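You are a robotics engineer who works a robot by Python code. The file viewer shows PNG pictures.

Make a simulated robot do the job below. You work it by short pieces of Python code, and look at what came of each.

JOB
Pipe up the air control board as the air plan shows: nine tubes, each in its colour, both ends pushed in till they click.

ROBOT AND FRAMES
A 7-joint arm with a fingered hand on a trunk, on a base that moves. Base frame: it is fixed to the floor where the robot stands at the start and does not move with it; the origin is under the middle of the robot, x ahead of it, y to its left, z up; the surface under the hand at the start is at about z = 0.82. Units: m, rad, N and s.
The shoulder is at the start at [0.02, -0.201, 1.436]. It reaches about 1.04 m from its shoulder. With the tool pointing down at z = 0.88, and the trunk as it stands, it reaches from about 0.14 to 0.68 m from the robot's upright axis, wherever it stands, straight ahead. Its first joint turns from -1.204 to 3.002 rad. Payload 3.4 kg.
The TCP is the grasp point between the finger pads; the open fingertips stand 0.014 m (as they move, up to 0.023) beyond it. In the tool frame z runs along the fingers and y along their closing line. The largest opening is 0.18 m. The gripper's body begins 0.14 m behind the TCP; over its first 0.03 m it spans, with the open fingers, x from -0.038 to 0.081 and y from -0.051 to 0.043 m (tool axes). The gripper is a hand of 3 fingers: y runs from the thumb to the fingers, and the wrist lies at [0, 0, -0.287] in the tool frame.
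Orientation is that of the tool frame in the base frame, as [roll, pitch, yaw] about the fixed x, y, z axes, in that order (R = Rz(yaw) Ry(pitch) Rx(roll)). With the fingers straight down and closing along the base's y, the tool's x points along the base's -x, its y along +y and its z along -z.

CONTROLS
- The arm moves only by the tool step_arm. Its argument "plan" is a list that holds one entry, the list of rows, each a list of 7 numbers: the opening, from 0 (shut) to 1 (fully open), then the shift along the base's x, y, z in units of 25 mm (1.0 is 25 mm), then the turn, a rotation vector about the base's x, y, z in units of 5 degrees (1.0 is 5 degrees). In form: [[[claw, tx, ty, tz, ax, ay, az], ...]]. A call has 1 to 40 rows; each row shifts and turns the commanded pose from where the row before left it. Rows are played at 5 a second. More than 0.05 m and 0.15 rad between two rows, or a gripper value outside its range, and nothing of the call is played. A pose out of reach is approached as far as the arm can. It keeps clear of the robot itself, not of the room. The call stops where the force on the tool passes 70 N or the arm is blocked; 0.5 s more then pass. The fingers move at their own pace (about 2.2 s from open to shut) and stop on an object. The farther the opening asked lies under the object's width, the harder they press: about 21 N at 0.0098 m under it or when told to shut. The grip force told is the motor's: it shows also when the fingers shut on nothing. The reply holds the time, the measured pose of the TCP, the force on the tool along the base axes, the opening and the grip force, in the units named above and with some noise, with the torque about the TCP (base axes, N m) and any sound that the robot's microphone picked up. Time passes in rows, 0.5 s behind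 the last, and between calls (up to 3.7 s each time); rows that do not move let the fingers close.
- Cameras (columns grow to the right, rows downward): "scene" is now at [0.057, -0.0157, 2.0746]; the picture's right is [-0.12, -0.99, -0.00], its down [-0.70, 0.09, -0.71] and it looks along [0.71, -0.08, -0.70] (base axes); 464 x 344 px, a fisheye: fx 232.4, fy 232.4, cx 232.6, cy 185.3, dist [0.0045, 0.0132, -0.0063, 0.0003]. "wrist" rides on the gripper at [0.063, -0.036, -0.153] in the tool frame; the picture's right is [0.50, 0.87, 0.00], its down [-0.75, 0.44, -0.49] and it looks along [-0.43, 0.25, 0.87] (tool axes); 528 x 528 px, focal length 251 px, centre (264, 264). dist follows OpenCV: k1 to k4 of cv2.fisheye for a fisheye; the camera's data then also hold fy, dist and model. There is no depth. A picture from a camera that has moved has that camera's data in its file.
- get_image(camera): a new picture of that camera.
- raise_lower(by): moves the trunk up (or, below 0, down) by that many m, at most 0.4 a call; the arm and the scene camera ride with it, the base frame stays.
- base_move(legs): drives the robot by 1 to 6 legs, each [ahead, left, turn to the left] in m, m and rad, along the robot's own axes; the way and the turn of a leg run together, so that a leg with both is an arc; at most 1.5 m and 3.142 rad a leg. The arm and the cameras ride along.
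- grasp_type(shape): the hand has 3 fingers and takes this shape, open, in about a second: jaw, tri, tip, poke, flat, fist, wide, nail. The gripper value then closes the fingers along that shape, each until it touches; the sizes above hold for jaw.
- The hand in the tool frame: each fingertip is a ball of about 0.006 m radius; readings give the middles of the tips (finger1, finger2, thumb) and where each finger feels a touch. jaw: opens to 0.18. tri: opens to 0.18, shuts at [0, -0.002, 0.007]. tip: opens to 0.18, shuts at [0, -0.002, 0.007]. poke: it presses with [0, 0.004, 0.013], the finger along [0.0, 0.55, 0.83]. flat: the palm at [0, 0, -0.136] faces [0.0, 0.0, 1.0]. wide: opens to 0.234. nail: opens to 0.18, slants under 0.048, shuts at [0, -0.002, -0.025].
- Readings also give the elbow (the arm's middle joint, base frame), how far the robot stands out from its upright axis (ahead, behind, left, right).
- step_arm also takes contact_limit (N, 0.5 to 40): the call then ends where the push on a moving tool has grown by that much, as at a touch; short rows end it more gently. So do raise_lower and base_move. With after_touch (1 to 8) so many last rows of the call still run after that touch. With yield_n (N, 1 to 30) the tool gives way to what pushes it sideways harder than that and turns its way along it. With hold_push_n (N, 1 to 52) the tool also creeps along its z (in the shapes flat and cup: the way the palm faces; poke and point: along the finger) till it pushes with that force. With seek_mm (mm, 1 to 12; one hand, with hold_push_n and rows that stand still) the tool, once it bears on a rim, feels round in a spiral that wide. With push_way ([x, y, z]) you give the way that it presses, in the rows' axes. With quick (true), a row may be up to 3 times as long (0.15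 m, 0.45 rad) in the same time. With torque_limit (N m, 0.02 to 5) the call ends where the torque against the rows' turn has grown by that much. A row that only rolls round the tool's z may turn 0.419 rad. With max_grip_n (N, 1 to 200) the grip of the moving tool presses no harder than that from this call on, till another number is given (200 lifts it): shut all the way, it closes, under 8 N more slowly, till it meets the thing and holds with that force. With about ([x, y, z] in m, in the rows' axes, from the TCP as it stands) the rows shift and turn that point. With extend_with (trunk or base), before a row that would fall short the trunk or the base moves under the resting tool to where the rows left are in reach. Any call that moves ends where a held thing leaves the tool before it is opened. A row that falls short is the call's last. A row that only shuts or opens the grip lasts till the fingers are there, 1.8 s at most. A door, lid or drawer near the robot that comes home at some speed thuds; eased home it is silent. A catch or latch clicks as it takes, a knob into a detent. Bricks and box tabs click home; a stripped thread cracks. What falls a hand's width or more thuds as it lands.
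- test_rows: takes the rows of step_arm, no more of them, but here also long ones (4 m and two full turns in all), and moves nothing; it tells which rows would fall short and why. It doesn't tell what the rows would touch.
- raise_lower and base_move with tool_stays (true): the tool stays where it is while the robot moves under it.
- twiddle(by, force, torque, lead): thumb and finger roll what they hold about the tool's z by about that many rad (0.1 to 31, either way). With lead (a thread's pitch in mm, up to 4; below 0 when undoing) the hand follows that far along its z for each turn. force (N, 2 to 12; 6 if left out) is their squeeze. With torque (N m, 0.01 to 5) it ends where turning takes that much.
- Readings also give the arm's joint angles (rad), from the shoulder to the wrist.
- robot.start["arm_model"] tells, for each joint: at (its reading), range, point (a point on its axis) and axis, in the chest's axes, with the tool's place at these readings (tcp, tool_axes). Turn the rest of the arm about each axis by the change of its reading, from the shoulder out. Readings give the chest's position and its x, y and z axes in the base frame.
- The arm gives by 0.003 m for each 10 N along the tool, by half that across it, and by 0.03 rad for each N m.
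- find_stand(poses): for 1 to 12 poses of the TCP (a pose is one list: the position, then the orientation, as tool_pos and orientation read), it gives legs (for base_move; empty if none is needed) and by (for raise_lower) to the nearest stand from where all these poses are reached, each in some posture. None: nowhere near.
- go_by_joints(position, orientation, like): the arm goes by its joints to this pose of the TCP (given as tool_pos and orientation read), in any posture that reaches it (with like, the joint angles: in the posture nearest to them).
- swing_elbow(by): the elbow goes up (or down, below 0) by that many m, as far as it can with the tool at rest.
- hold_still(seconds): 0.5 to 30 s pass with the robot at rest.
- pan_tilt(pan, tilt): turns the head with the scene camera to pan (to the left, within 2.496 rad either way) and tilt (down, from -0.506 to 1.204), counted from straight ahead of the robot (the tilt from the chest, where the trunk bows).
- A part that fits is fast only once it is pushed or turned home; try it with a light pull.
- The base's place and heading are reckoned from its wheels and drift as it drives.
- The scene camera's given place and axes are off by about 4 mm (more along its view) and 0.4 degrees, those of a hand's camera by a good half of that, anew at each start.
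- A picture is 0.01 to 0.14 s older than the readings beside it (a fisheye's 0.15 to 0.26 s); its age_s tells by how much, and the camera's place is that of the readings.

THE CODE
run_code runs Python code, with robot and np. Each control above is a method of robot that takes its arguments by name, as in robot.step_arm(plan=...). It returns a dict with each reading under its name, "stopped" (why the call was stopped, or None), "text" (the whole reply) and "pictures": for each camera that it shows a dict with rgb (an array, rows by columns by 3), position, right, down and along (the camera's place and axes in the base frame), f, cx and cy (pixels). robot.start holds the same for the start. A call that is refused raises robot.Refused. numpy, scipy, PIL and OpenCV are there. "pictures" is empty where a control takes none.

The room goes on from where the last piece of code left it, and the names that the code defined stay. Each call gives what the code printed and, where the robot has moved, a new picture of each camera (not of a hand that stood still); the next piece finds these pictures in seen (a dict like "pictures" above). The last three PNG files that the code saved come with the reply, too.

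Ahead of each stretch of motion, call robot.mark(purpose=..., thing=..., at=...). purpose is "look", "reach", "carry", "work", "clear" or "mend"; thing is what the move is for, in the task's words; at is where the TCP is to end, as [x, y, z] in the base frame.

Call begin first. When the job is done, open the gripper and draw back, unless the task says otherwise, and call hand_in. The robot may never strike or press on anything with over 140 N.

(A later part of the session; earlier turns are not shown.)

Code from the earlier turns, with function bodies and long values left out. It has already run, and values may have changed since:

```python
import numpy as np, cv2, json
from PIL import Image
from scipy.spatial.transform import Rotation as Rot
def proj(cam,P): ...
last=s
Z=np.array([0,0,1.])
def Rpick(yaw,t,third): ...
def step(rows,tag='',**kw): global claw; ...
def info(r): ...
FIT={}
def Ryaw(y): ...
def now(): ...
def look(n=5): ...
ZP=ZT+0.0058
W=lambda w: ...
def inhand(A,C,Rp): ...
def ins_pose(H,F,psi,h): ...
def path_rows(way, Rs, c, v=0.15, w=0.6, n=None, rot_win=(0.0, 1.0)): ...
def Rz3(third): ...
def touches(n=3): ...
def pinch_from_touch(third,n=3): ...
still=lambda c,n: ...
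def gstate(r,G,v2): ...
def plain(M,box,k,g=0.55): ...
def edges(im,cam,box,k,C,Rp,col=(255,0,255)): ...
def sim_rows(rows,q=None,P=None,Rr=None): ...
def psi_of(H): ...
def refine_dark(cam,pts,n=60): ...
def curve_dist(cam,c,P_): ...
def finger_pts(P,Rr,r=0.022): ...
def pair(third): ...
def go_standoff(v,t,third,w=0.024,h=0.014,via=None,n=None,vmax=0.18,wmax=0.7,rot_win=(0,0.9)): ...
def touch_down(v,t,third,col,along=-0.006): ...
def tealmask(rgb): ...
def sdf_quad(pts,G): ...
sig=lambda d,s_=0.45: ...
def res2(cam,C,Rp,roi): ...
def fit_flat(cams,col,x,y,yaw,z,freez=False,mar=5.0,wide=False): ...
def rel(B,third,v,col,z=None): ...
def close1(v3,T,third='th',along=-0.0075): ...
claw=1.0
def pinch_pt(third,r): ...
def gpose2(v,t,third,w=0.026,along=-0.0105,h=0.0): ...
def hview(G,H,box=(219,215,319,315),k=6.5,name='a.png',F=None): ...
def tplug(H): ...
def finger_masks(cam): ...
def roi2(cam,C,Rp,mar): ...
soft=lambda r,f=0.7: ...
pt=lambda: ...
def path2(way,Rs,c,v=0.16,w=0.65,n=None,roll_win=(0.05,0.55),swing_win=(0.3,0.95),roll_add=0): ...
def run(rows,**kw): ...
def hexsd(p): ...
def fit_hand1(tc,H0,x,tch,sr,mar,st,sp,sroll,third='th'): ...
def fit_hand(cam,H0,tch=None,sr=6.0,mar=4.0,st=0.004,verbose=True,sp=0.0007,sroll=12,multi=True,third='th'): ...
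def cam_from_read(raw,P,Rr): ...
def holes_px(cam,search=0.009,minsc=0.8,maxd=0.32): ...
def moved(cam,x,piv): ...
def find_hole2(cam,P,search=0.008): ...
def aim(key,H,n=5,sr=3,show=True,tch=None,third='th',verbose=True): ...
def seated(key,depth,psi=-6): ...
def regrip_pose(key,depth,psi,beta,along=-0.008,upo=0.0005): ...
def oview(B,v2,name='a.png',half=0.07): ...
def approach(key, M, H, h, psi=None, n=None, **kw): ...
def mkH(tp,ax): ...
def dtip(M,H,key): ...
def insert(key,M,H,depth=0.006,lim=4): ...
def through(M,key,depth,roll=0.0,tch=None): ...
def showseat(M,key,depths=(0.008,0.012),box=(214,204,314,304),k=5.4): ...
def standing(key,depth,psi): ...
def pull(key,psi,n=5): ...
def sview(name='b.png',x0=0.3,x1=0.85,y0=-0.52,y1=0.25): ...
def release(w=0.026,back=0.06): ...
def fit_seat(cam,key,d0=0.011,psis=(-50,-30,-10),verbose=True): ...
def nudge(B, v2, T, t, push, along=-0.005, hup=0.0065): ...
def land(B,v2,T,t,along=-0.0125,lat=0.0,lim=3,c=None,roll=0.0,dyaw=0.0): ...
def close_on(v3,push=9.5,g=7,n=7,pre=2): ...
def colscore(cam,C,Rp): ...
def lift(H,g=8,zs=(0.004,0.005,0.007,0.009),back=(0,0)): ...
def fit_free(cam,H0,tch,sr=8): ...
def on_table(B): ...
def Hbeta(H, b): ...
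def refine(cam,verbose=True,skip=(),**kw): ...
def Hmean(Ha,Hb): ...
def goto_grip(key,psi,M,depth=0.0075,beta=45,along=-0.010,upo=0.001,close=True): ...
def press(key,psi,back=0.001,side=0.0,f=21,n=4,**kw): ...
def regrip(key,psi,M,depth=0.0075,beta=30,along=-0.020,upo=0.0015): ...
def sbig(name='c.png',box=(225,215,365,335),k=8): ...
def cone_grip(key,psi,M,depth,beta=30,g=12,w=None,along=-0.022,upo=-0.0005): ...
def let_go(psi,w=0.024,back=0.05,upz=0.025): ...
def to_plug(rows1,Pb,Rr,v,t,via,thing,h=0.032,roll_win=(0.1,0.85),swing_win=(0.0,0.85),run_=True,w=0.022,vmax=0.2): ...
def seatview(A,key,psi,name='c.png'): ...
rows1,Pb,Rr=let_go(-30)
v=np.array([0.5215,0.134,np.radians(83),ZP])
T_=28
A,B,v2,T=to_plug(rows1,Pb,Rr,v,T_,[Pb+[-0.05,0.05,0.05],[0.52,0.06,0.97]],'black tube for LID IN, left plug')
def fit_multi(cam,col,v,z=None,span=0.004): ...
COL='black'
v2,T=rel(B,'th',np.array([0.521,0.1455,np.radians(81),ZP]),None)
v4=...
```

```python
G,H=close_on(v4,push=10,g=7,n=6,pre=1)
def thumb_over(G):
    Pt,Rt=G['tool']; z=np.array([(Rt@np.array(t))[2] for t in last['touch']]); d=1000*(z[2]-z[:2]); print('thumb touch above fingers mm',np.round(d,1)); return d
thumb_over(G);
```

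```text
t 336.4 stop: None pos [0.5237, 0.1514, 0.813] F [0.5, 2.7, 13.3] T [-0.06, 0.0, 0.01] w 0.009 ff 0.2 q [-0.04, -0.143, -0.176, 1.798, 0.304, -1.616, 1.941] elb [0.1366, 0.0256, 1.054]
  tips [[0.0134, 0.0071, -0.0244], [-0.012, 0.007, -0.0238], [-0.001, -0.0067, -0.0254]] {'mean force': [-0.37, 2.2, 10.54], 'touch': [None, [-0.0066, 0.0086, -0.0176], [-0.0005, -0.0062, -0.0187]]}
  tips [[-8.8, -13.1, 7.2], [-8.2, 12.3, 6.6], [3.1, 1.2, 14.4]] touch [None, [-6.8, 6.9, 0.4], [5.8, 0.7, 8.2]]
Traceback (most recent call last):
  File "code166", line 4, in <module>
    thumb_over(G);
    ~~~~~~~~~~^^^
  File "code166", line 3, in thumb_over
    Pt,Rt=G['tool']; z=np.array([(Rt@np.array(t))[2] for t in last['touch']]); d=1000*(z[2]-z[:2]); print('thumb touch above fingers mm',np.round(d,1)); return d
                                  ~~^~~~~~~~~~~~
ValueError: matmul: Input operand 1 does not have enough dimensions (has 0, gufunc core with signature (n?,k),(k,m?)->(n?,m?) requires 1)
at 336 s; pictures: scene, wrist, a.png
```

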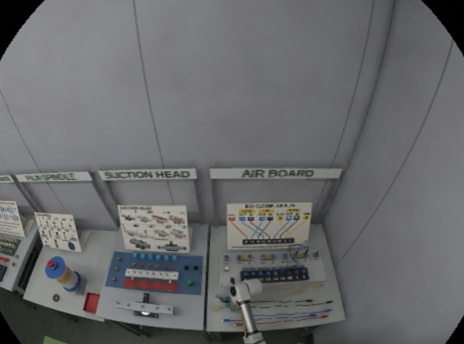

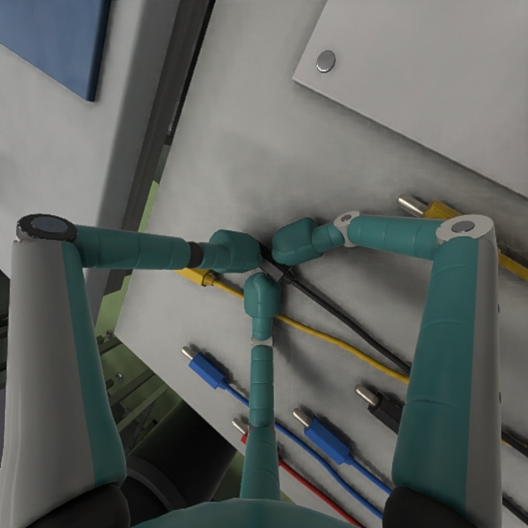

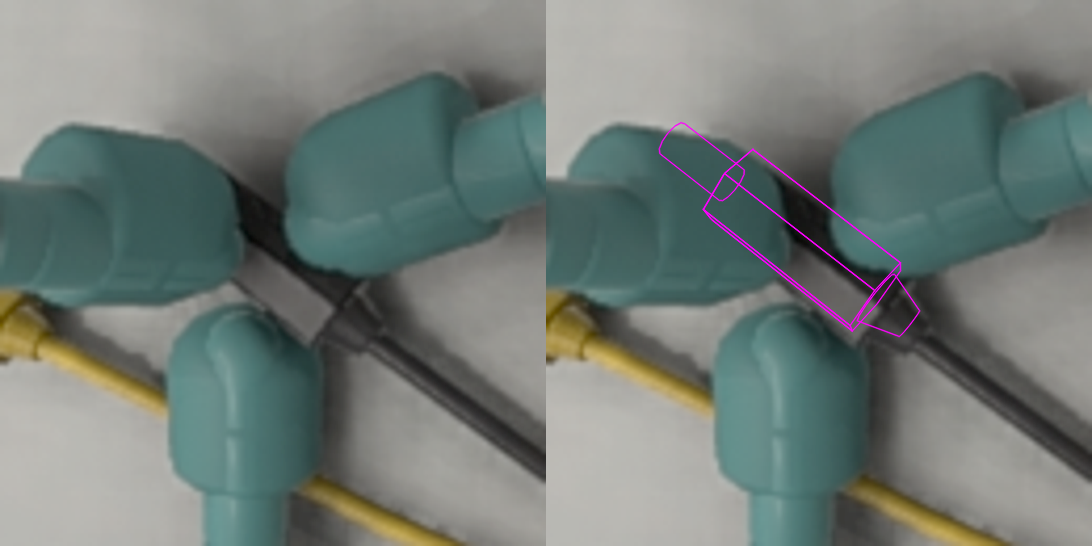

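```python
def thumb_over(G):
    Pt,Rt=G['tool']; t_=last.get('touch',[None]*3)
    if any(t is None for t in t_): print('not all touch'); return np.zeros(2)
    z=np.array([(Rt@np.array(t))[2] for t in t_]); d=1000*(z[2]-z[:2]); print('thumb touch above fingers mm',np.round(d,1)); return d
G,H=close_on(v4,push=12,g=7,n=3,pre=0); thumb_over(G);
```

```text
t 337.2 stop: None pos [0.5229, 0.1504, 0.8122] F [1.0, -0.1, 11.3] T [-0.11, 0.01, 0.01] w 0.0088 ff 6.8 q [-0.04, -0.143, -0.176, 1.796, 0.302, -1.614, 1.941] elb [0.1357, 0.0254, 1.0526]
  tips [[0.0111, 0.0039, -0.026], [-0.0118, 0.0065, -0.0242], [-0.0002, -0.0034, -0.0276]] {'mean force': [0.35, 1.57, 10.7], 'touch': [[0.0066, 0.0046, -0.0207], [-0.007, 0.0069, -0.0194], [-0.0015, -0.0016, -0.0212]]}
  tips [[-6.5, -11.5, 10.1], [-7.7, 11.4, 7.3], [-0.6, -0.3, 14.9]] touch [[-4.6, -7.1, 5.1], [-5.9, 6.5, 2.8], [0.7, 1.0, 8.4]]
shift [ 4.3 -1.   3.7] rot [ 1.1  2.6 -8. ] e 0.35 axis [ 0.128 -0.858  0.498] beta 60.1 tip [  3.8 -24.9  -2.5] touch [[-8.1, -7.2, 1.1], [-11.2, 6.1, -1.5], [-4.1, 1.6, 4.5]]
thumb touch above fingers mm [3.3 5.5]
at 337 s; pictures: scene, wrist, a.png
```

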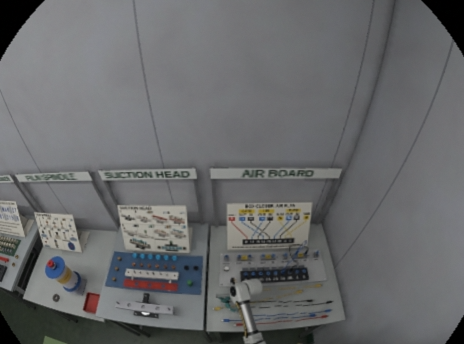

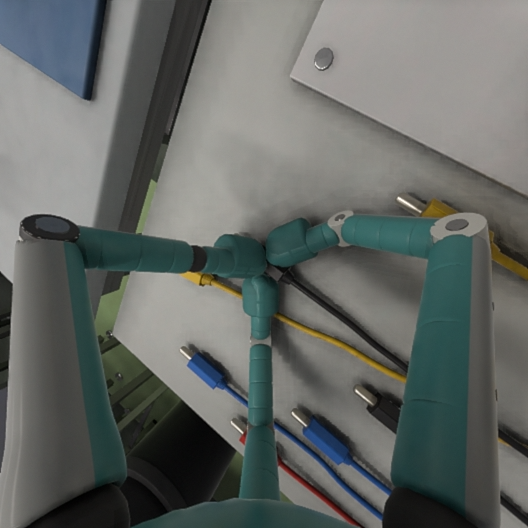

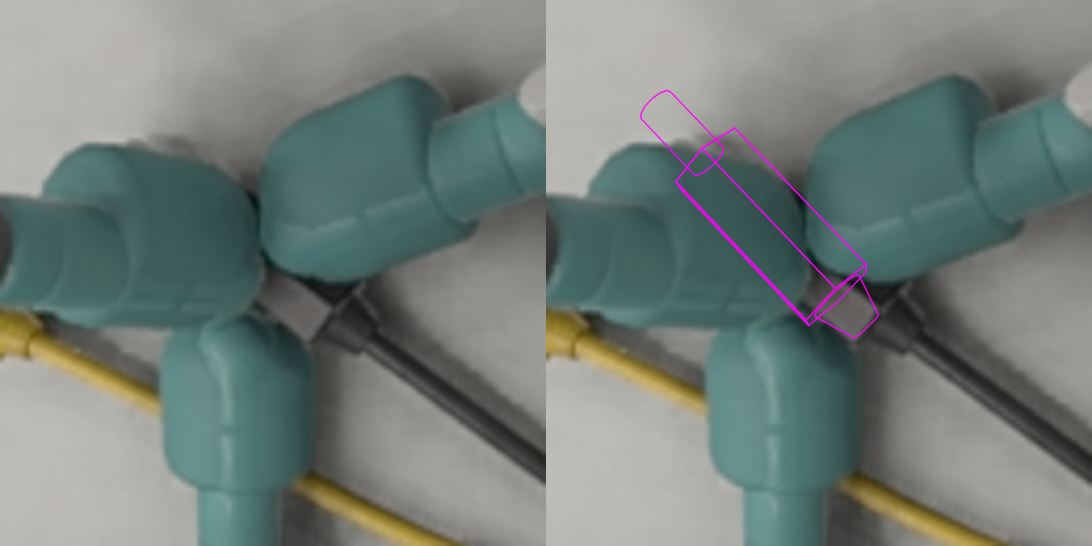

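```python
robot.mark(purpose='mend',thing='black tube, left plug: grip it lower',at=(now()[0]-[0,0,0.003]).tolist())
a=np.array([np.cos(v4[2]),np.sin(v4[2]),0]); w=W(0.02); rv=np.degrees(Rot.from_matrix(Rpick(v4[2],28.5,'th')@now()[1].T).as_rotvec())/5
r=step([[w,*((Z*0.002-a*0.002)/0.025),*rv]]+still(w,2),about=(now()[1]@np.array([0,0.008,-0.025])).tolist()); info(r)
B3=on_table(look(5)); v4,T4=rel(B3,'th',v4,None); hview(B3,inhand(B3,v4[[0,1,3]],Ryaw(v4[2])),box=(204,200,334,330),k=4.2)
```

```text
t 338.4 stop: None pos [0.5213, 0.1478, 0.8106] F [0.1, 1.4, 0.9] T [0.01, 0.02, -0.01] w 0.0203 ff 0.0 q [-0.038, -0.134, -0.164, 1.792, 0.33, -1.625, 1.922] elb [0.1339, 0.0236, 1.0544]
  tips [[0.0146, 0.0082, -0.0249], [-0.0154, 0.0075, -0.0254], [0.0005, -0.0167, -0.0245]] {'mean force': [0.43, 0.52, 1.91], 'touch': [[0.0203, 0.0158, -0.0193], None, None]}
dz -0.9
plug [0.5196 0.1397] 82.3 e 0.49 tips(al,lat,up) mm [[-9.9, -14.6, 2.8], [-8.8, 15.3, 3.8], [12.5, -1.1, 14.4]]
at 338 s; pictures: scene, wrist, a.png
```

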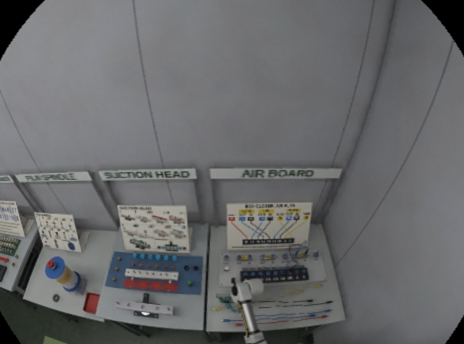

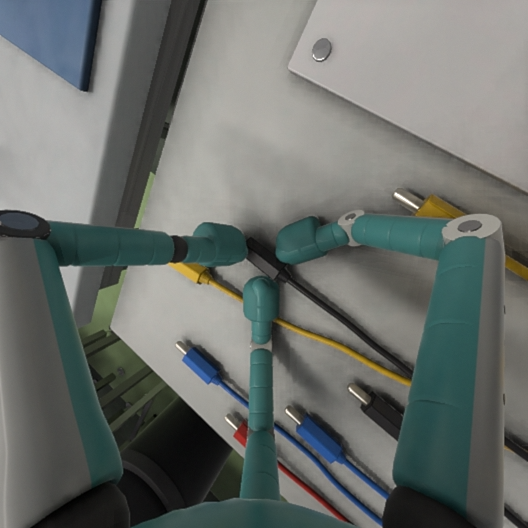

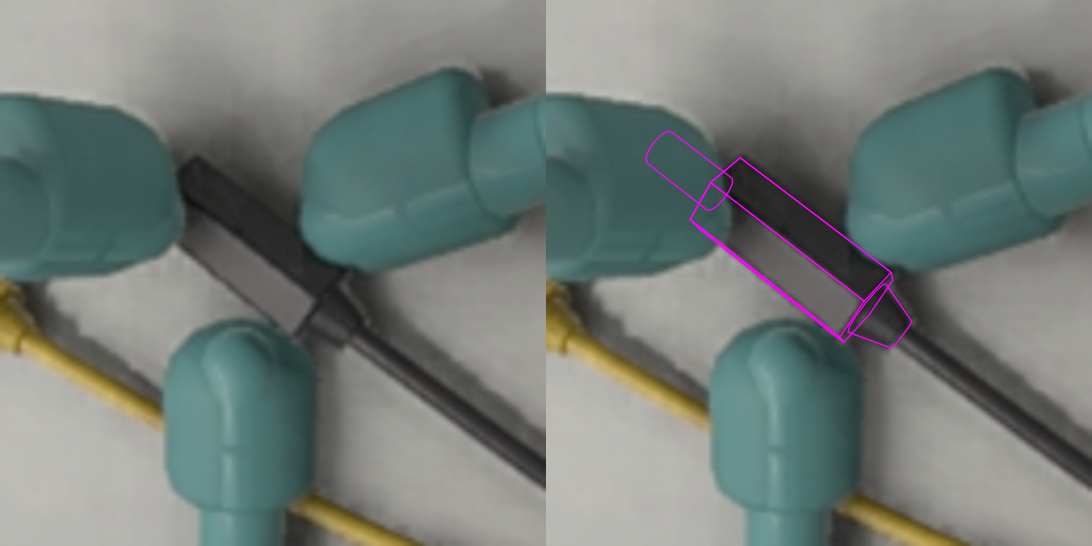

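```python
def close2(v3,w=0.011,dz=0.002):
    r=step([[W(w),0,0,-dz/0.025,0,0,0]]+still(W(w),2),max_grip_n=200); info(r)
    G=look(5); gstate(r,G,v3); H=inhand(G,v3[[0,1,3]],Ryaw(v3[2])); thumb_over(G); hview(G,H,box=(204,200,334,330),k=4.2); return G,H
G,H=close2(v4)
```

```text
t 339.5 stop: None pos [0.5215, 0.1479, 0.8101] F [-0.7, -0.2, 4.3] T [-0.03, 0.02, 0.05] w 0.0136 ff 7.0 q [-0.038, -0.134, -0.162, 1.791, 0.332, -1.621, 1.918] elb [0.1339, 0.0236, 1.0544]
  tips [[0.0112, 0.0048, -0.025], [-0.0119, 0.0046, -0.0248], [-0.0003, -0.0087, -0.0273]] {'mean force': [0.04, 0.49, 4.96], 'touch': [[0.0068, 0.0066, -0.0216], [-0.0054, 0.0073, -0.0196], [0.0015, -0.0083, -0.0207]]}
  tips [[-6.9, -11.5, 4.9], [-6.1, 11.6, 5.0], [4.1, -0.3, 13.5]] touch [[-6.8, -7.1, 1.1], [-6.2, 5.1, -0.9], [6.9, -2.1, 7.5]]
thumb touch above fingers mm [6.3 8.3]
at 339 s; pictures: scene, wrist, a.png
```

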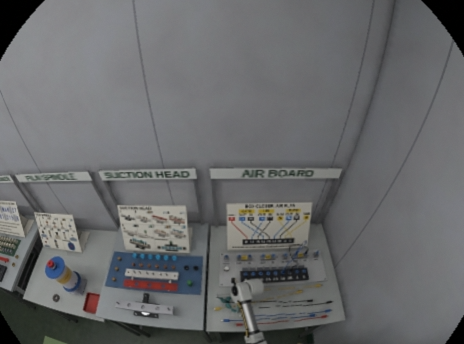

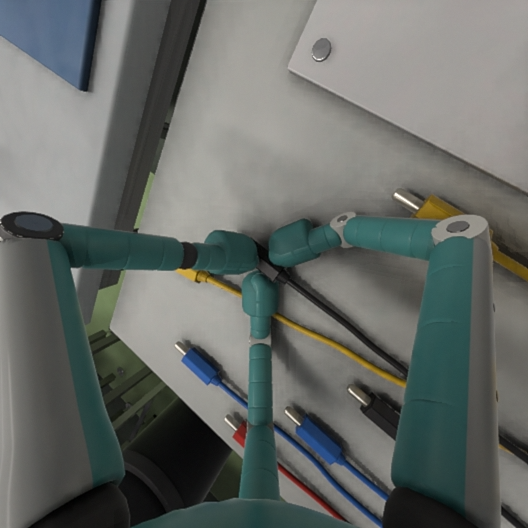

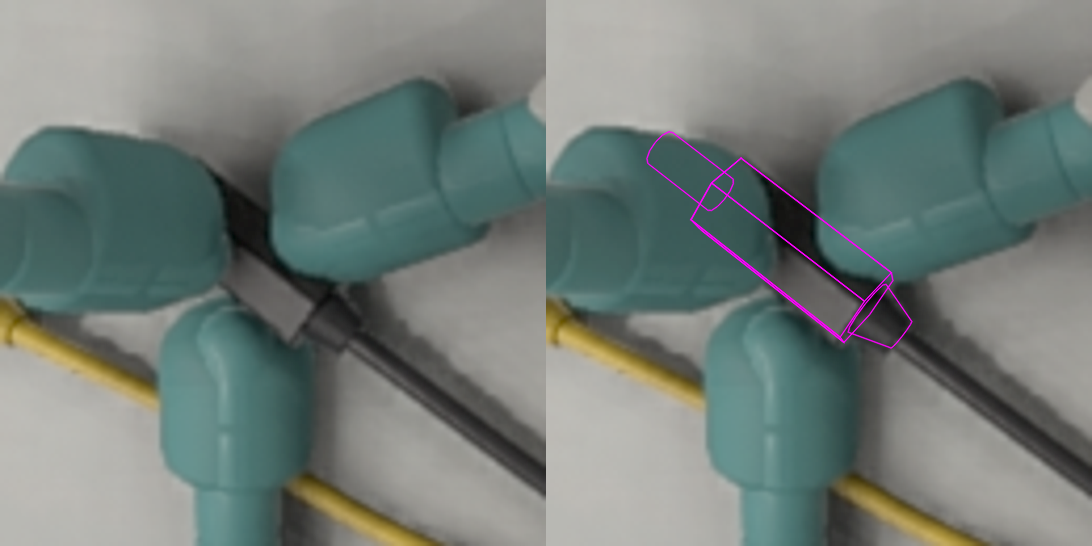

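```python
robot.mark(purpose='carry',thing='black tube plug to LID IN',at=(FIT['LI']+[0.012,-0.01,0.015]).tolist())
H=fit_hand(G,H,sr=3,st=0.0015,multi=False)
G,H=lift(H,g=9,zs=(0.004,0.007,0.010,0.012,0.012),back=(0.0,-0.012))
```

```text
shift [ 0.2 -1.   0.7] rot [-14.1  -2.5   2. ] e 0.41 axis [-0.061 -0.895  0.441] beta 63.8 tip [ -1.  -22.3  -6.5] touch [[-7.1, -5.8, -0.7], [-6.1, 6.5, 0.3], [6.9, -2.9, 6.0]]
t 341.8 stop: None pos [0.5226, 0.1343, 0.854] F [-0.1, -0.1, -0.5] T [-0.02, 0.0, 0.02] w 0.0095 ff 8.7 q [-0.026, -0.138, -0.145, 1.904, 0.339, -1.749, 1.946] elb [0.1378, 0.0227, 1.0504]
  tips [[0.011, 0.004, -0.0245], [-0.0121, 0.0043, -0.0251], [-0.0005, -0.0063, -0.0294]] {'touch': [[0.006, 0.0055, -0.0195], [-0.0064, 0.006, -0.0199], [-0.0009, -0.0037, -0.0203]]}
shift [ 0.8  1.5 -0.6] rot [17.3 14.6 -1.7] e 0.53 axis [-0.005 -0.76   0.649] beta 49.5 tip [ -0.9 -19.    0. ] touch [[-5.5, -6.8, -0.8], [-6.0, 5.6, -1.3], [1.1, 0.4, 5.5]]
at 342 s; pictures: scene, wrist, a.png
```

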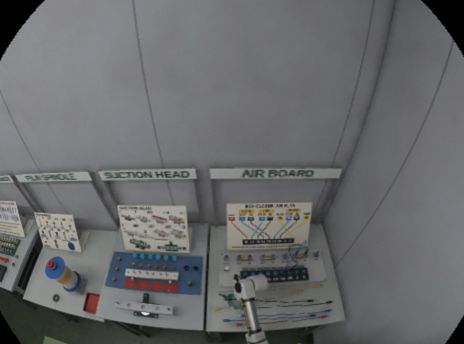

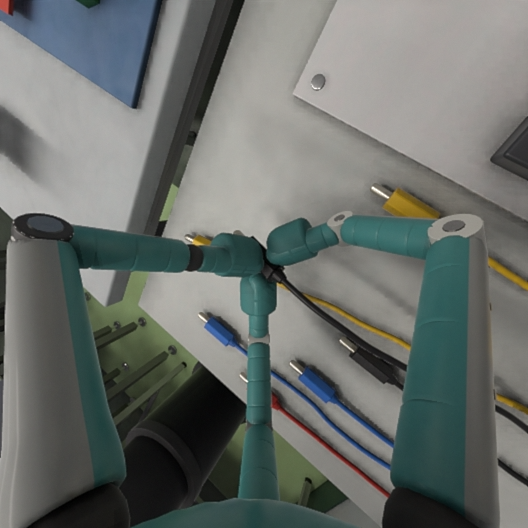

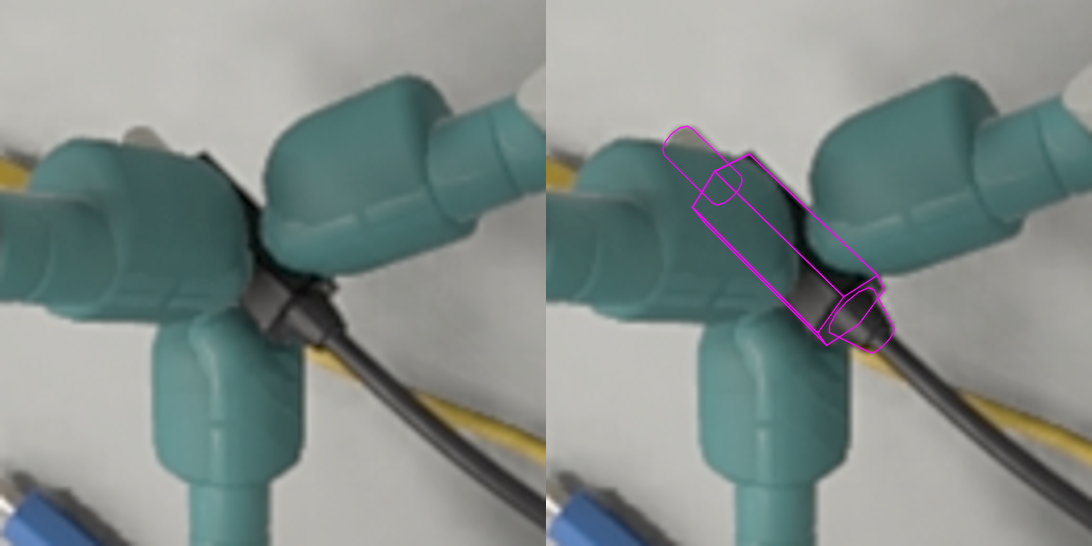

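```python
def carry(key,H,psi,via,b=43,h=0.022,g=13,rot_win=(0.05,0.85),v=0.15):
    Hp=Hbeta(H,b); Pi,Ri=ins_pose(Hp,FIT[key],psi,h); P,Rr=now()
    rows=path_rows([P]+via+[Pi+[0,0,0.07],Pi],[Rr,Ri],0,v=v,w=0.55,rot_win=rot_win); print(len(rows),np.round(Pi,3)); sim_rows(rows)
    t_=robot.test_rows(plan=[rows])['text']; print(t_[:300].split('\n')[0])
    if not t_.startswith('every row'): return None,H
    r=step(rows,max_grip_n=g); info(r); M,H,F,d=aim(key,Hp,sr=6); return M,H
P=now()[0]
M,H=carry('LI',H,-46,[P+[0,-0.10,0.07],[0.60,-0.08,1.01]])
```

```text
22 [ 0.762 -0.17   0.903]
min wall gap elbow 0.253 wrist 0.438 err 0.0002 min|q6| 1.36 end q [ 0.42  0.44 -0.75  1.44 -0.14 -1.36  1.46] elb [ 0.29 -0.18  1.12]
every row is in reach
t 347.4 stop: None pos [0.7622, -0.169, 0.9004] F [-0.6, 0.1, -0.4] T [0.03, 0.0, 0.0] w 0.006 ff 13.0 q [0.412, 0.436, -0.745, 1.457, -0.162, -1.372, 1.466] elb [0.2835, -0.1756, 1.1158]
  tips [[0.0108, 0.0038, -0.0244], [-0.0112, 0.0037, -0.0251], [0.0001, -0.003, -0.0288]] {'touch': [[0.0062, 0.0049, -0.0192], [-0.0067, 0.0057, -0.0215], [-0.0014, -0.0023, -0.0223]]}
refine [ 0.1  0.5 -0.3] [0.11 0.   0.04] {'LI': [-0.0, -0.0], 'LO': [0.0, -0.0]}
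shift [ 0.2 -0.1  0.6] rot [ 4.7 -1.9  2.6] e 0.38 axis [-0.048 -0.708  0.705] beta 45.2 tip [ -1.9 -17.9   1.8] touch [[-5.4, -6.7, -0.4], [-7.0, 6.3, -1.0], [-2.1, 1.6, 5.9]]
tip-F mm [-1.1  2.4 20.2] axis tilt deg [-2.8  0. ]
at 347 s; pictures: scene, wrist, a.png
```

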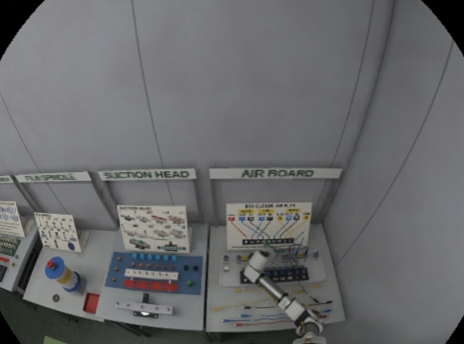

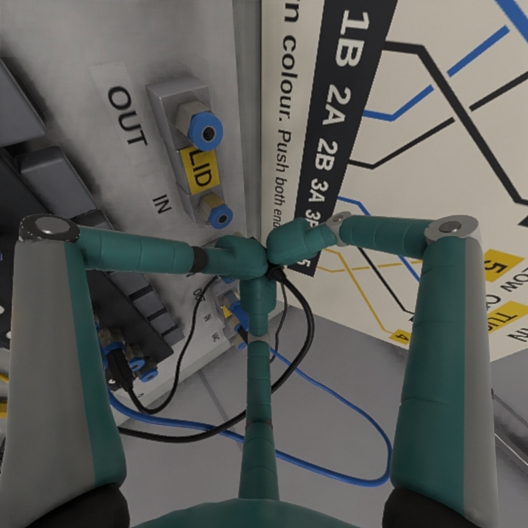

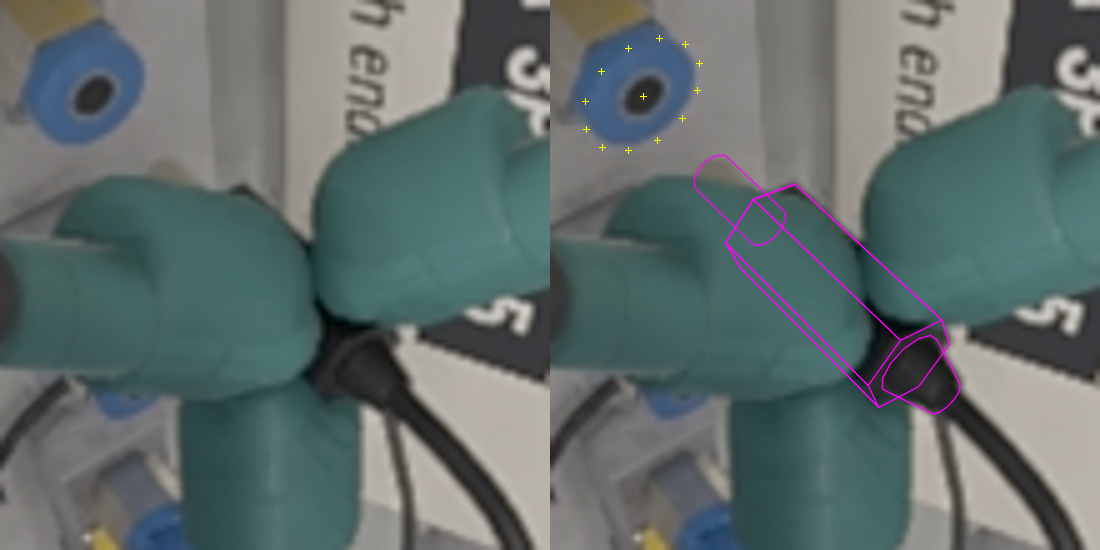

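```python
r=approach('LI',M,H,0.004); H_=H; M,H,F,d=aim('LI',H,sr=3); dtip(M,H_,'LI');
```

```text
t 348.6 stop: None pos [0.7622, -0.1709, 0.8855] F [-0.2, 0.6, 0.5] T [0.01, 0.0, 0.0] w 0.006 ff 13.5 q [0.382, 0.433, -0.752, 1.421, -0.223, -1.3, 1.529] elb [0.2764, -0.1765, 1.109]
  tips [[0.0108, 0.0038, -0.0244], [-0.0112, 0.0037, -0.0251], [0.0001, -0.003, -0.0288]] {'touch': [[0.0058, 0.0054, -0.0191], [-0.0063, 0.0052, -0.0202], [-0.0012, -0.0022, -0.0231]]}
refine [ 0.7 -0.   0.4] [ 0.01 -0.15 -0.03] {'LO': [0.1, -0.0]}
shift [ 0.1 -0.3  0.2] rot [ 3.3 -1.   0.2] e 0.55 axis [-0.049 -0.72   0.693] beta 46.2 tip [ -1.7 -18.4   1.4] touch [[-5.8, -6.1, -0.6], [-5.8, 6.0, -1.9], [-2.7, 2.1, 6.2]]
tip-F mm [-0.7  0.8  3.7] axis tilt deg [-0.7  0.2]
tip-F mm [-0.5  0.2  3.8] tilt [ 0.1 -0.4]
at 349 s; pictures: scene, wrist, a.png
```

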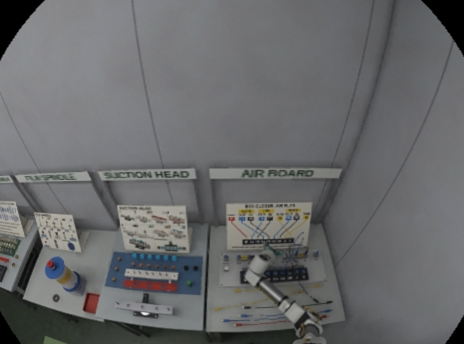

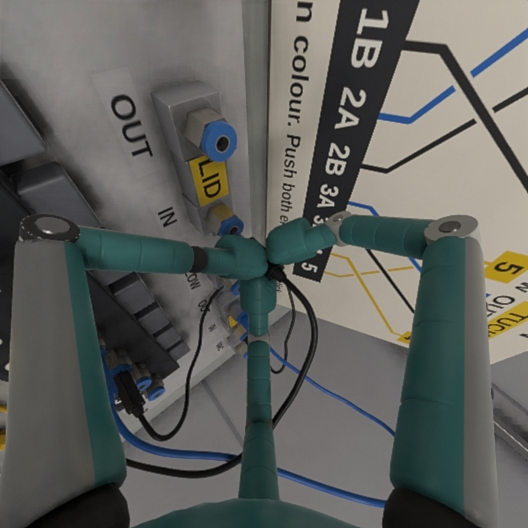

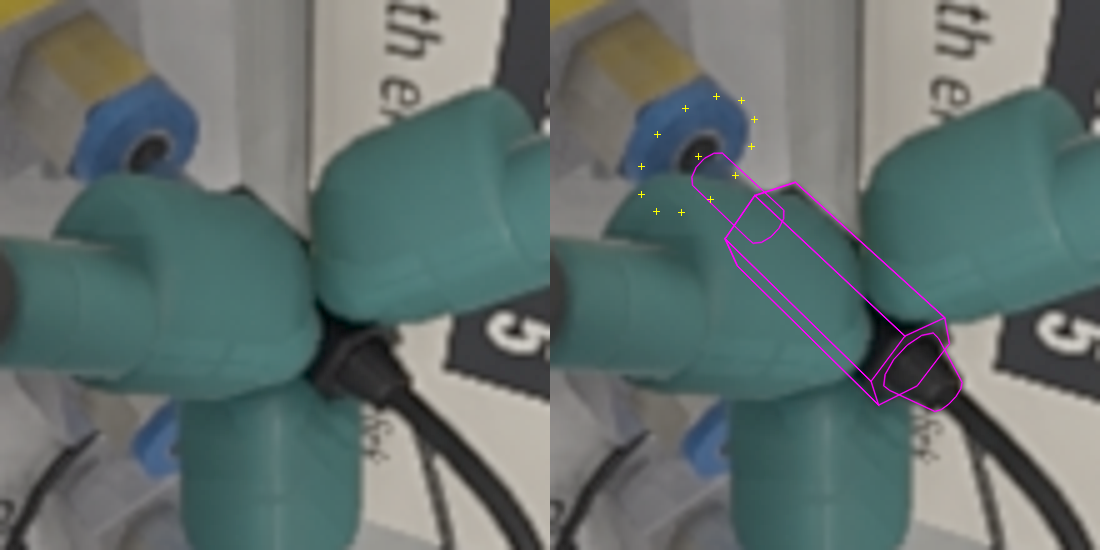

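```python
H=Hmean(H,H_); M,d=insert('LI',M,H,depth=0.0125,lim=8.5); showseat(M,'LI',(0.005,0.008))
```

```text
tip-F mm [-0.6  0.5  3.7] tilt [-0.3 -0.1]
t 350.6 stop: None pos [0.7627, -0.1728, 0.8746] F [1.1, 0.1, 7.4] T [0.03, 0.03, 0.03] w 0.0058 ff 12.9 q [0.38, 0.426, -0.754, 1.382, -0.236, -1.265, 1.545] elb [0.2706, -0.1717, 1.1106]
  tips [[0.0108, 0.0038, -0.0244], [-0.0098, 0.0049, -0.0248], [-0.0002, -0.0011, -0.0296]] {'touch': [[0.0055, 0.0066, -0.0188], [-0.0071, 0.0059, -0.0207], [-0.0026, -0.0005, -0.0239]]}
refine [ 0.1 -0.5  0.4] [-0.06 -0.05 -0.05] {'LO': [0.1, 0.1]}
tip-F mm [ 0.  -1.1 -8.2] tilt [-0.2 -0.1]
touch-F [[6.1, 1.2, 24.1], [-4.0, -6.7, 24.3], [-5.7, 1.3, 22.2]] centre [-1.2 -1.4 23.6]
at 351 s; pictures: scene, wrist, a.png
```

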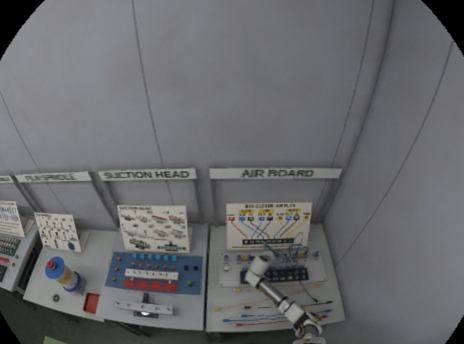

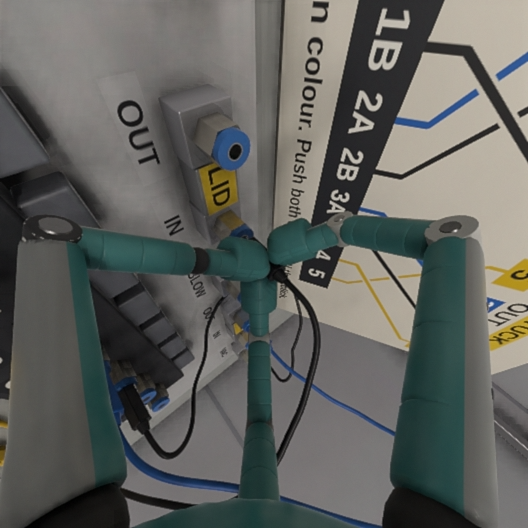

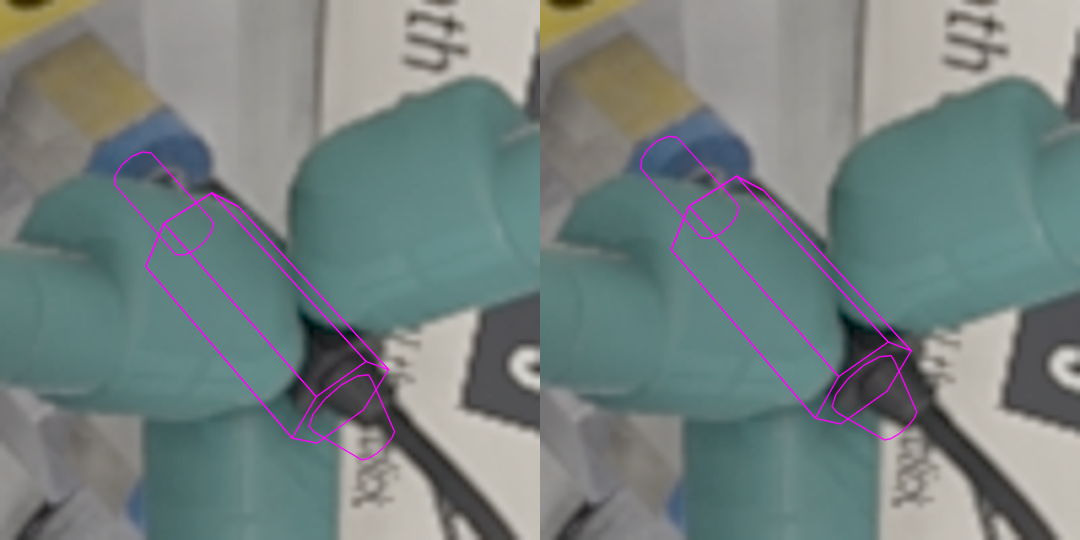

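```python
M,Hs=press('LI',-46,0.0,f=19,n=3,max_grip_n=16)
```

```text
t 352.2 stop: None pos [0.7626, -0.1729, 0.8681] F [-0.4, -0.1, 14.3] T [0.03, 0.09, 0.0] w 0.0038 ff 16.2 q [0.38, 0.417, -0.757, 1.354, -0.244, -1.244, 1.553] elb [0.2745, -0.1706, 1.1116]
  tips [[0.0113, 0.0048, -0.0237], [-0.0109, 0.0045, -0.0252], [-0.0005, 0.0022, -0.0334]] {'mean force': [0.04, -0.03, 11.21], 'touch': [[0.0059, 0.0065, -0.0177], [-0.0072, 0.006, -0.0192], [-0.0001, 0.004, -0.0272]]}
side force along heading 0.0, across 0.0
refine [ 0.  -0.3  0.2] [-0.03 -0.02 -0.03] {'LO': [0.0, 0.0]}
tips in plug frame [[-7.1, -11.5, 2.0], [-6.9, 10.8, 2.3], [-11.5, 0.9, 10.2]]
  touches in plug frame [[-3.9, -6.4, -3.7], [-4.0, 6.7, -2.8], [-8.4, 0.1, 4.6]]
at 352 s; pictures: scene, wrist, a.png
```

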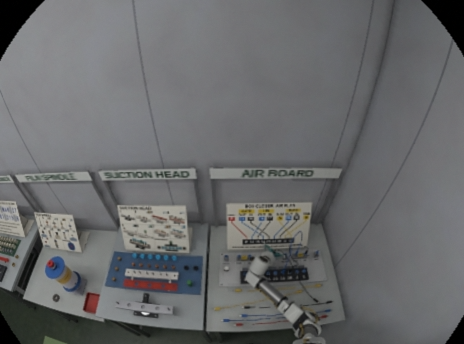

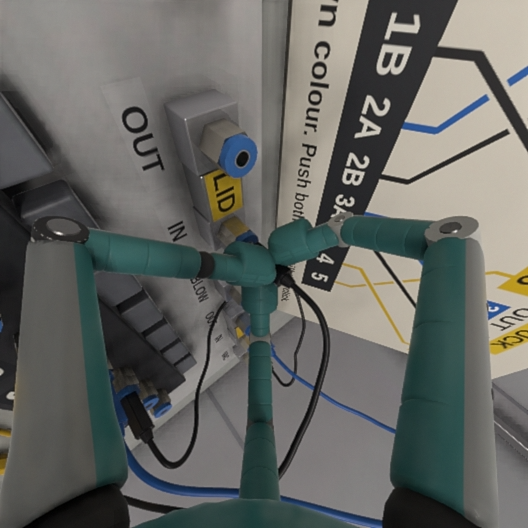

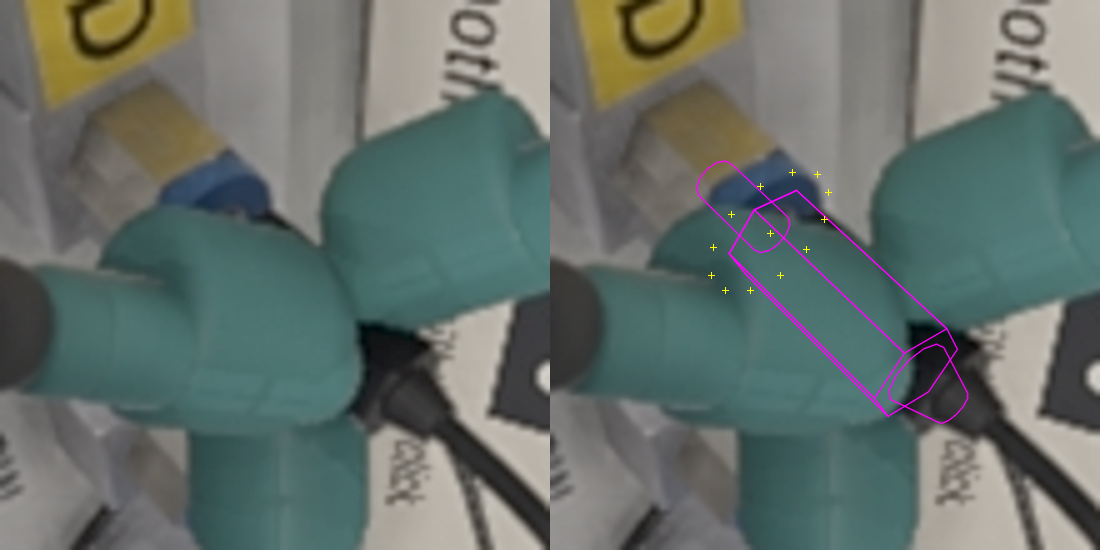

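```python
def to_cone(key,psi,M,depth=0.008):
    M,Pg=regrip(key,psi,M,depth=depth,beta=30,along=-0.022,upo=-0.0005); dp,pz=fit_seat(M,key,depth,psis=(psi-20,psi,psi+20)); return M,dp
M,dp=to_cone('LI',-46,M)
```

```text
min wall gap elbow 0.268 wrist 0.411 err 0.0000 min|q6| 1.24 end q [ 0.51  0.4  -0.65  1.37  0.1  -1.44  1.32] elb [ 0.31 -0.17  1.13]
t 353.9 stop: None pos [0.7585, -0.1693, 0.8818] F [0.1, 0.6, -0.8] T [0.0, -0.02, -0.02] w 0.018 ff 0.1 q [0.478, 0.401, -0.649, 1.389, 0.086, -1.443, 1.328] elb [0.3087, -0.1645, 1.1244]
  tips [[0.0137, 0.0076, -0.0255], [-0.0127, 0.0063, -0.024], [-0.0002, -0.0148, -0.0243]] {}
refine [ 0.1 -0.2 -0.1] [ 0.13 -0.12 -0.08] {'4': [-0.2, 0.1], '5': [0.1, -0.1], 'LO': [0.1, 0.1]}
tips in plug frame [[-22.0, -14.2, 0.0], [-19.9, 12.2, 0.4], [-9.9, -0.3, 18.9]]
  touches in plug frame []
left [ 0.8 -1.7  1.3]
LI depth 6.4 mm psi -46 tilt [ 0.1 -1.1] e 0.35
at 354 s; pictures: scene, wrist, a.png
```

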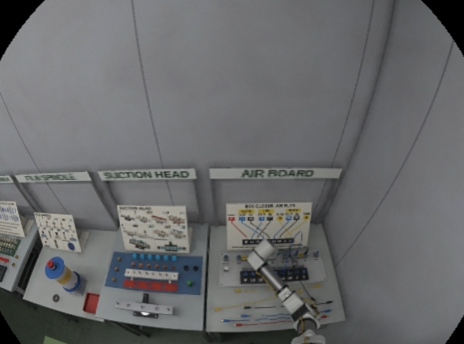

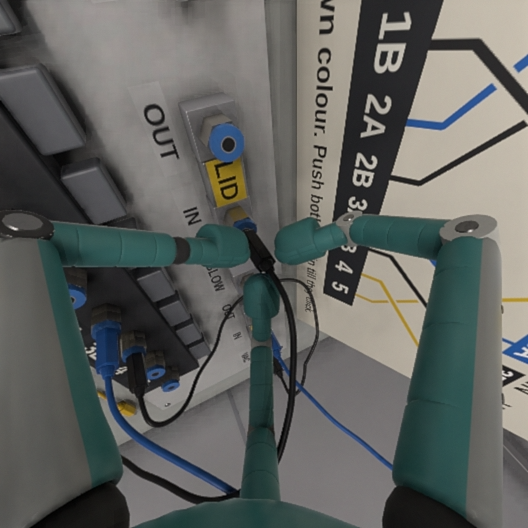

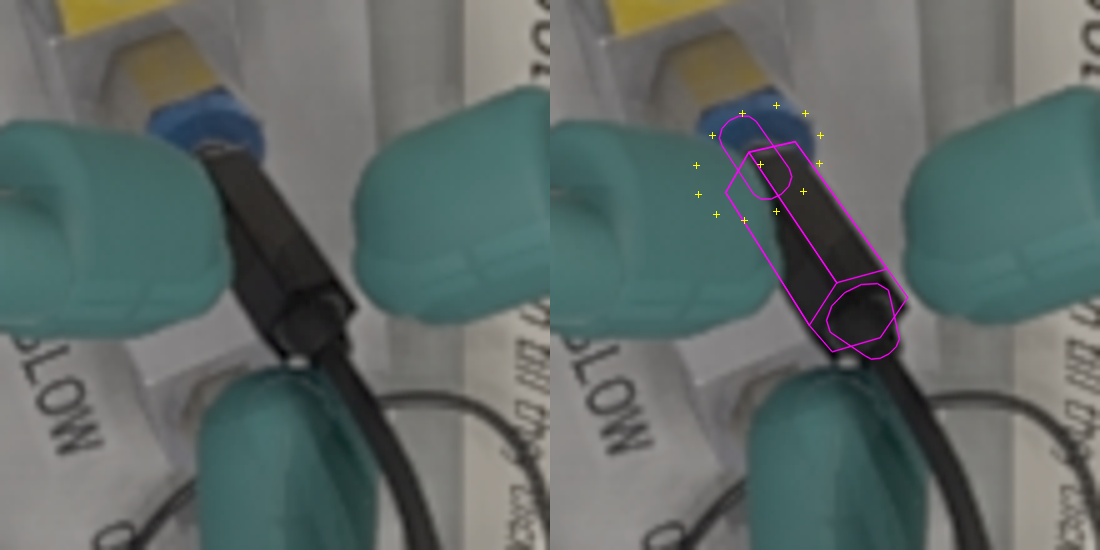

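```python
def on_cone(Hs):
    t_=last.get('touch',[None]*3); f=np.array(last['fingertips']); sep=f[0,0]-f[1,0]; al=((f[:2]-Hs[0])@Hs[1])[:,0].mean()
    ok=sep<0.0195 and sep>0.0145 and t_[0] is not None and t_[1] is not None; print('finger sep %.1f along %.1f ok %s'%(sep*1000,al*1000,ok)); return ok
def seat_it(key,psi,M,dp):
    M,Hs=cone_grip(key,psi,M,float(np.clip(dp,0.0065,0.008)),along=-0.022)
    if on_cone(Hs): M,Hs=press(key,psi,0.0,f=22,n=5); return M,last.get('heard')
    return M,None
M,heard=seat_it('LI',-46,M,0.007); print(heard)
```

```text
t 356.6 stop: None pos [0.7583, -0.173, 0.8842] F [-1.2, 1.4, 2.0] T [0.0, 0.03, 0.0] w 0.0014 ff 12.5 q [0.476, 0.405, -0.649, 1.398, 0.079, -1.447, 1.33] elb [0.3072, -0.1711, 1.1245]
  tips [[0.008, 0.0051, -0.0239], [-0.0082, 0.0043, -0.024], [0.0, -0.0048, -0.0254]] {'mean force': [-0.92, 0.85, 1.04], 'touch': [[0.0015, 0.0062, -0.019], [-0.0027, 0.0058, -0.0192], [0.0012, -0.0038, -0.0194]]}
refine [-0.2  0.5  0.7] [-0.04  0.16 -0.17] {'4': [-0.3, 0.2], '5': [0.2, -0.1], 'LO': [0.1, -0.1]}
tips in plug frame [[-20.9, -6.8, -0.5], [-20.6, 9.4, 0.2], [-17.3, 1.2, 8.8]]
  touches in plug frame [[-17.2, -0.2, -3.9], [-17.2, 4.0, -3.5], [-12.6, 0.1, 4.9]]
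finger sep 16.2 along -20.7 ok True
t 357.9 stop: None pos [0.7594, -0.1708, 0.8812] F [-2.4, 0.2, 20.1] T [0.06, 0.06, 0.0] w 0.0039 ff 12.0 q [0.478, 0.396, -0.651, 1.37, 0.068, -1.419, 1.333] elb [0.3086, -0.1651, 1.1228]
  tips [[0.0081, 0.0069, -0.0247], [-0.0089, 0.0068, -0.0253], [-0.0002, -0.0019, -0.0279]] {'mean force': [-1.82, 1.15, 12.93], 'touch': [[0.0032, 0.0079, -0.0201], [-0.0025, 0.0072, -0.0203], [-0.0007, -0.0002, -0.0211]]}
side force along heading -2.1, across -0.5
refine [-0.1  0.   0.4] [ 0.01  0.05 -0.11] {'4': [-0.3, 0.2], '5': [0.2, -0.1], 'LO': [0.1, 0.0]}
tips in plug frame [[-24.2, -8.4, -1.2], [-24.5, 8.6, -0.9], [-22.4, -0.1, 8.0]]
  touches in plug frame [[-20.7, -3.5, -4.4], [-20.5, 2.2, -3.7], [-17.4, 0.4, 3.1]]
None
at 358 s; pictures: scene, wrist, a.png
```

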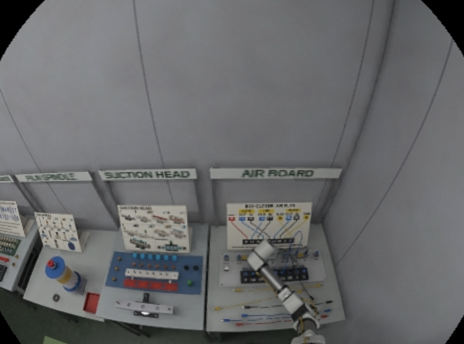

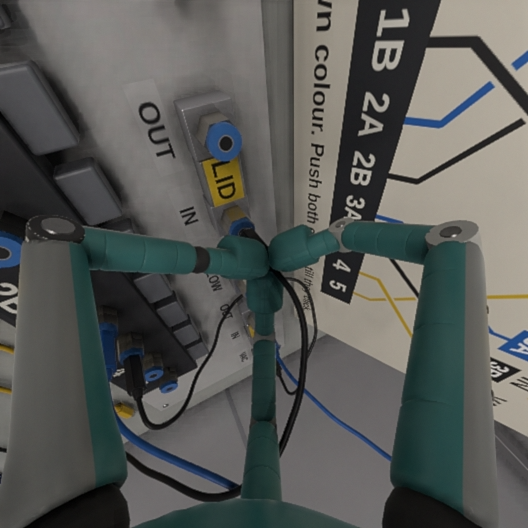

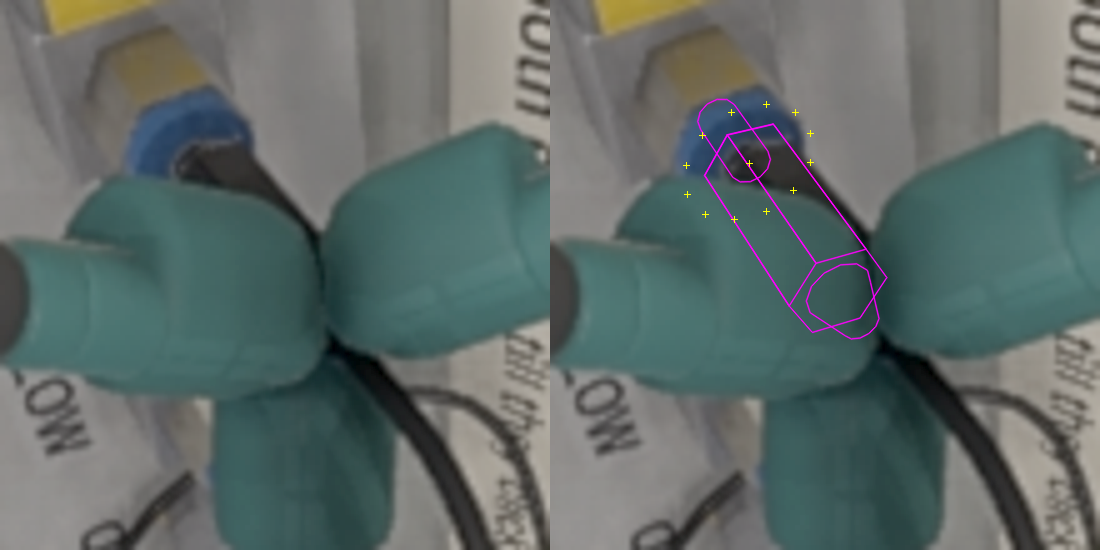

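```python
M,Hs=press('LI',-46,0.003,side=-0.0005,f=22,n=4); print(last.get('heard'))
```

```text
t 359.3 stop: None pos [0.7575, -0.1678, 0.876] F [-2.6, 1.2, 20.7] T [0.06, 0.04, -0.01] w 0.0037 ff 12.1 q [0.471, 0.393, -0.653, 1.365, 0.061, -1.412, 1.337] elb [0.3053, -0.166, 1.1227]
  tips [[0.0081, 0.0069, -0.0247], [-0.0089, 0.0068, -0.0253], [-0.0002, -0.0019, -0.0279]] {'mean force': [-1.55, 1.18, 17.36], 'touch': [[0.0034, 0.0075, -0.0197], [-0.0034, 0.007, -0.0202], [-0.001, -0.0008, -0.0219]], 'heard': 'snap'}
side force along heading -1.9, across -0.3
refine [0.1 0.4 0.4] [ 0.03  0.04 -0.11] {'4': [-0.1, 0.2], '5': [0.1, -0.1], 'LO': [0.1, -0.1]}
tips in plug frame [[-19.6, -8.0, 0.9], [-20.0, 9.0, 1.3], [-17.9, 0.3, 10.1]]
  touches in plug frame [[-15.6, -3.3, -2.2], [-15.7, 3.5, -1.5], [-13.3, 1.1, 6.1]]
snap
at 359 s; pictures: scene, wrist, a.png
```

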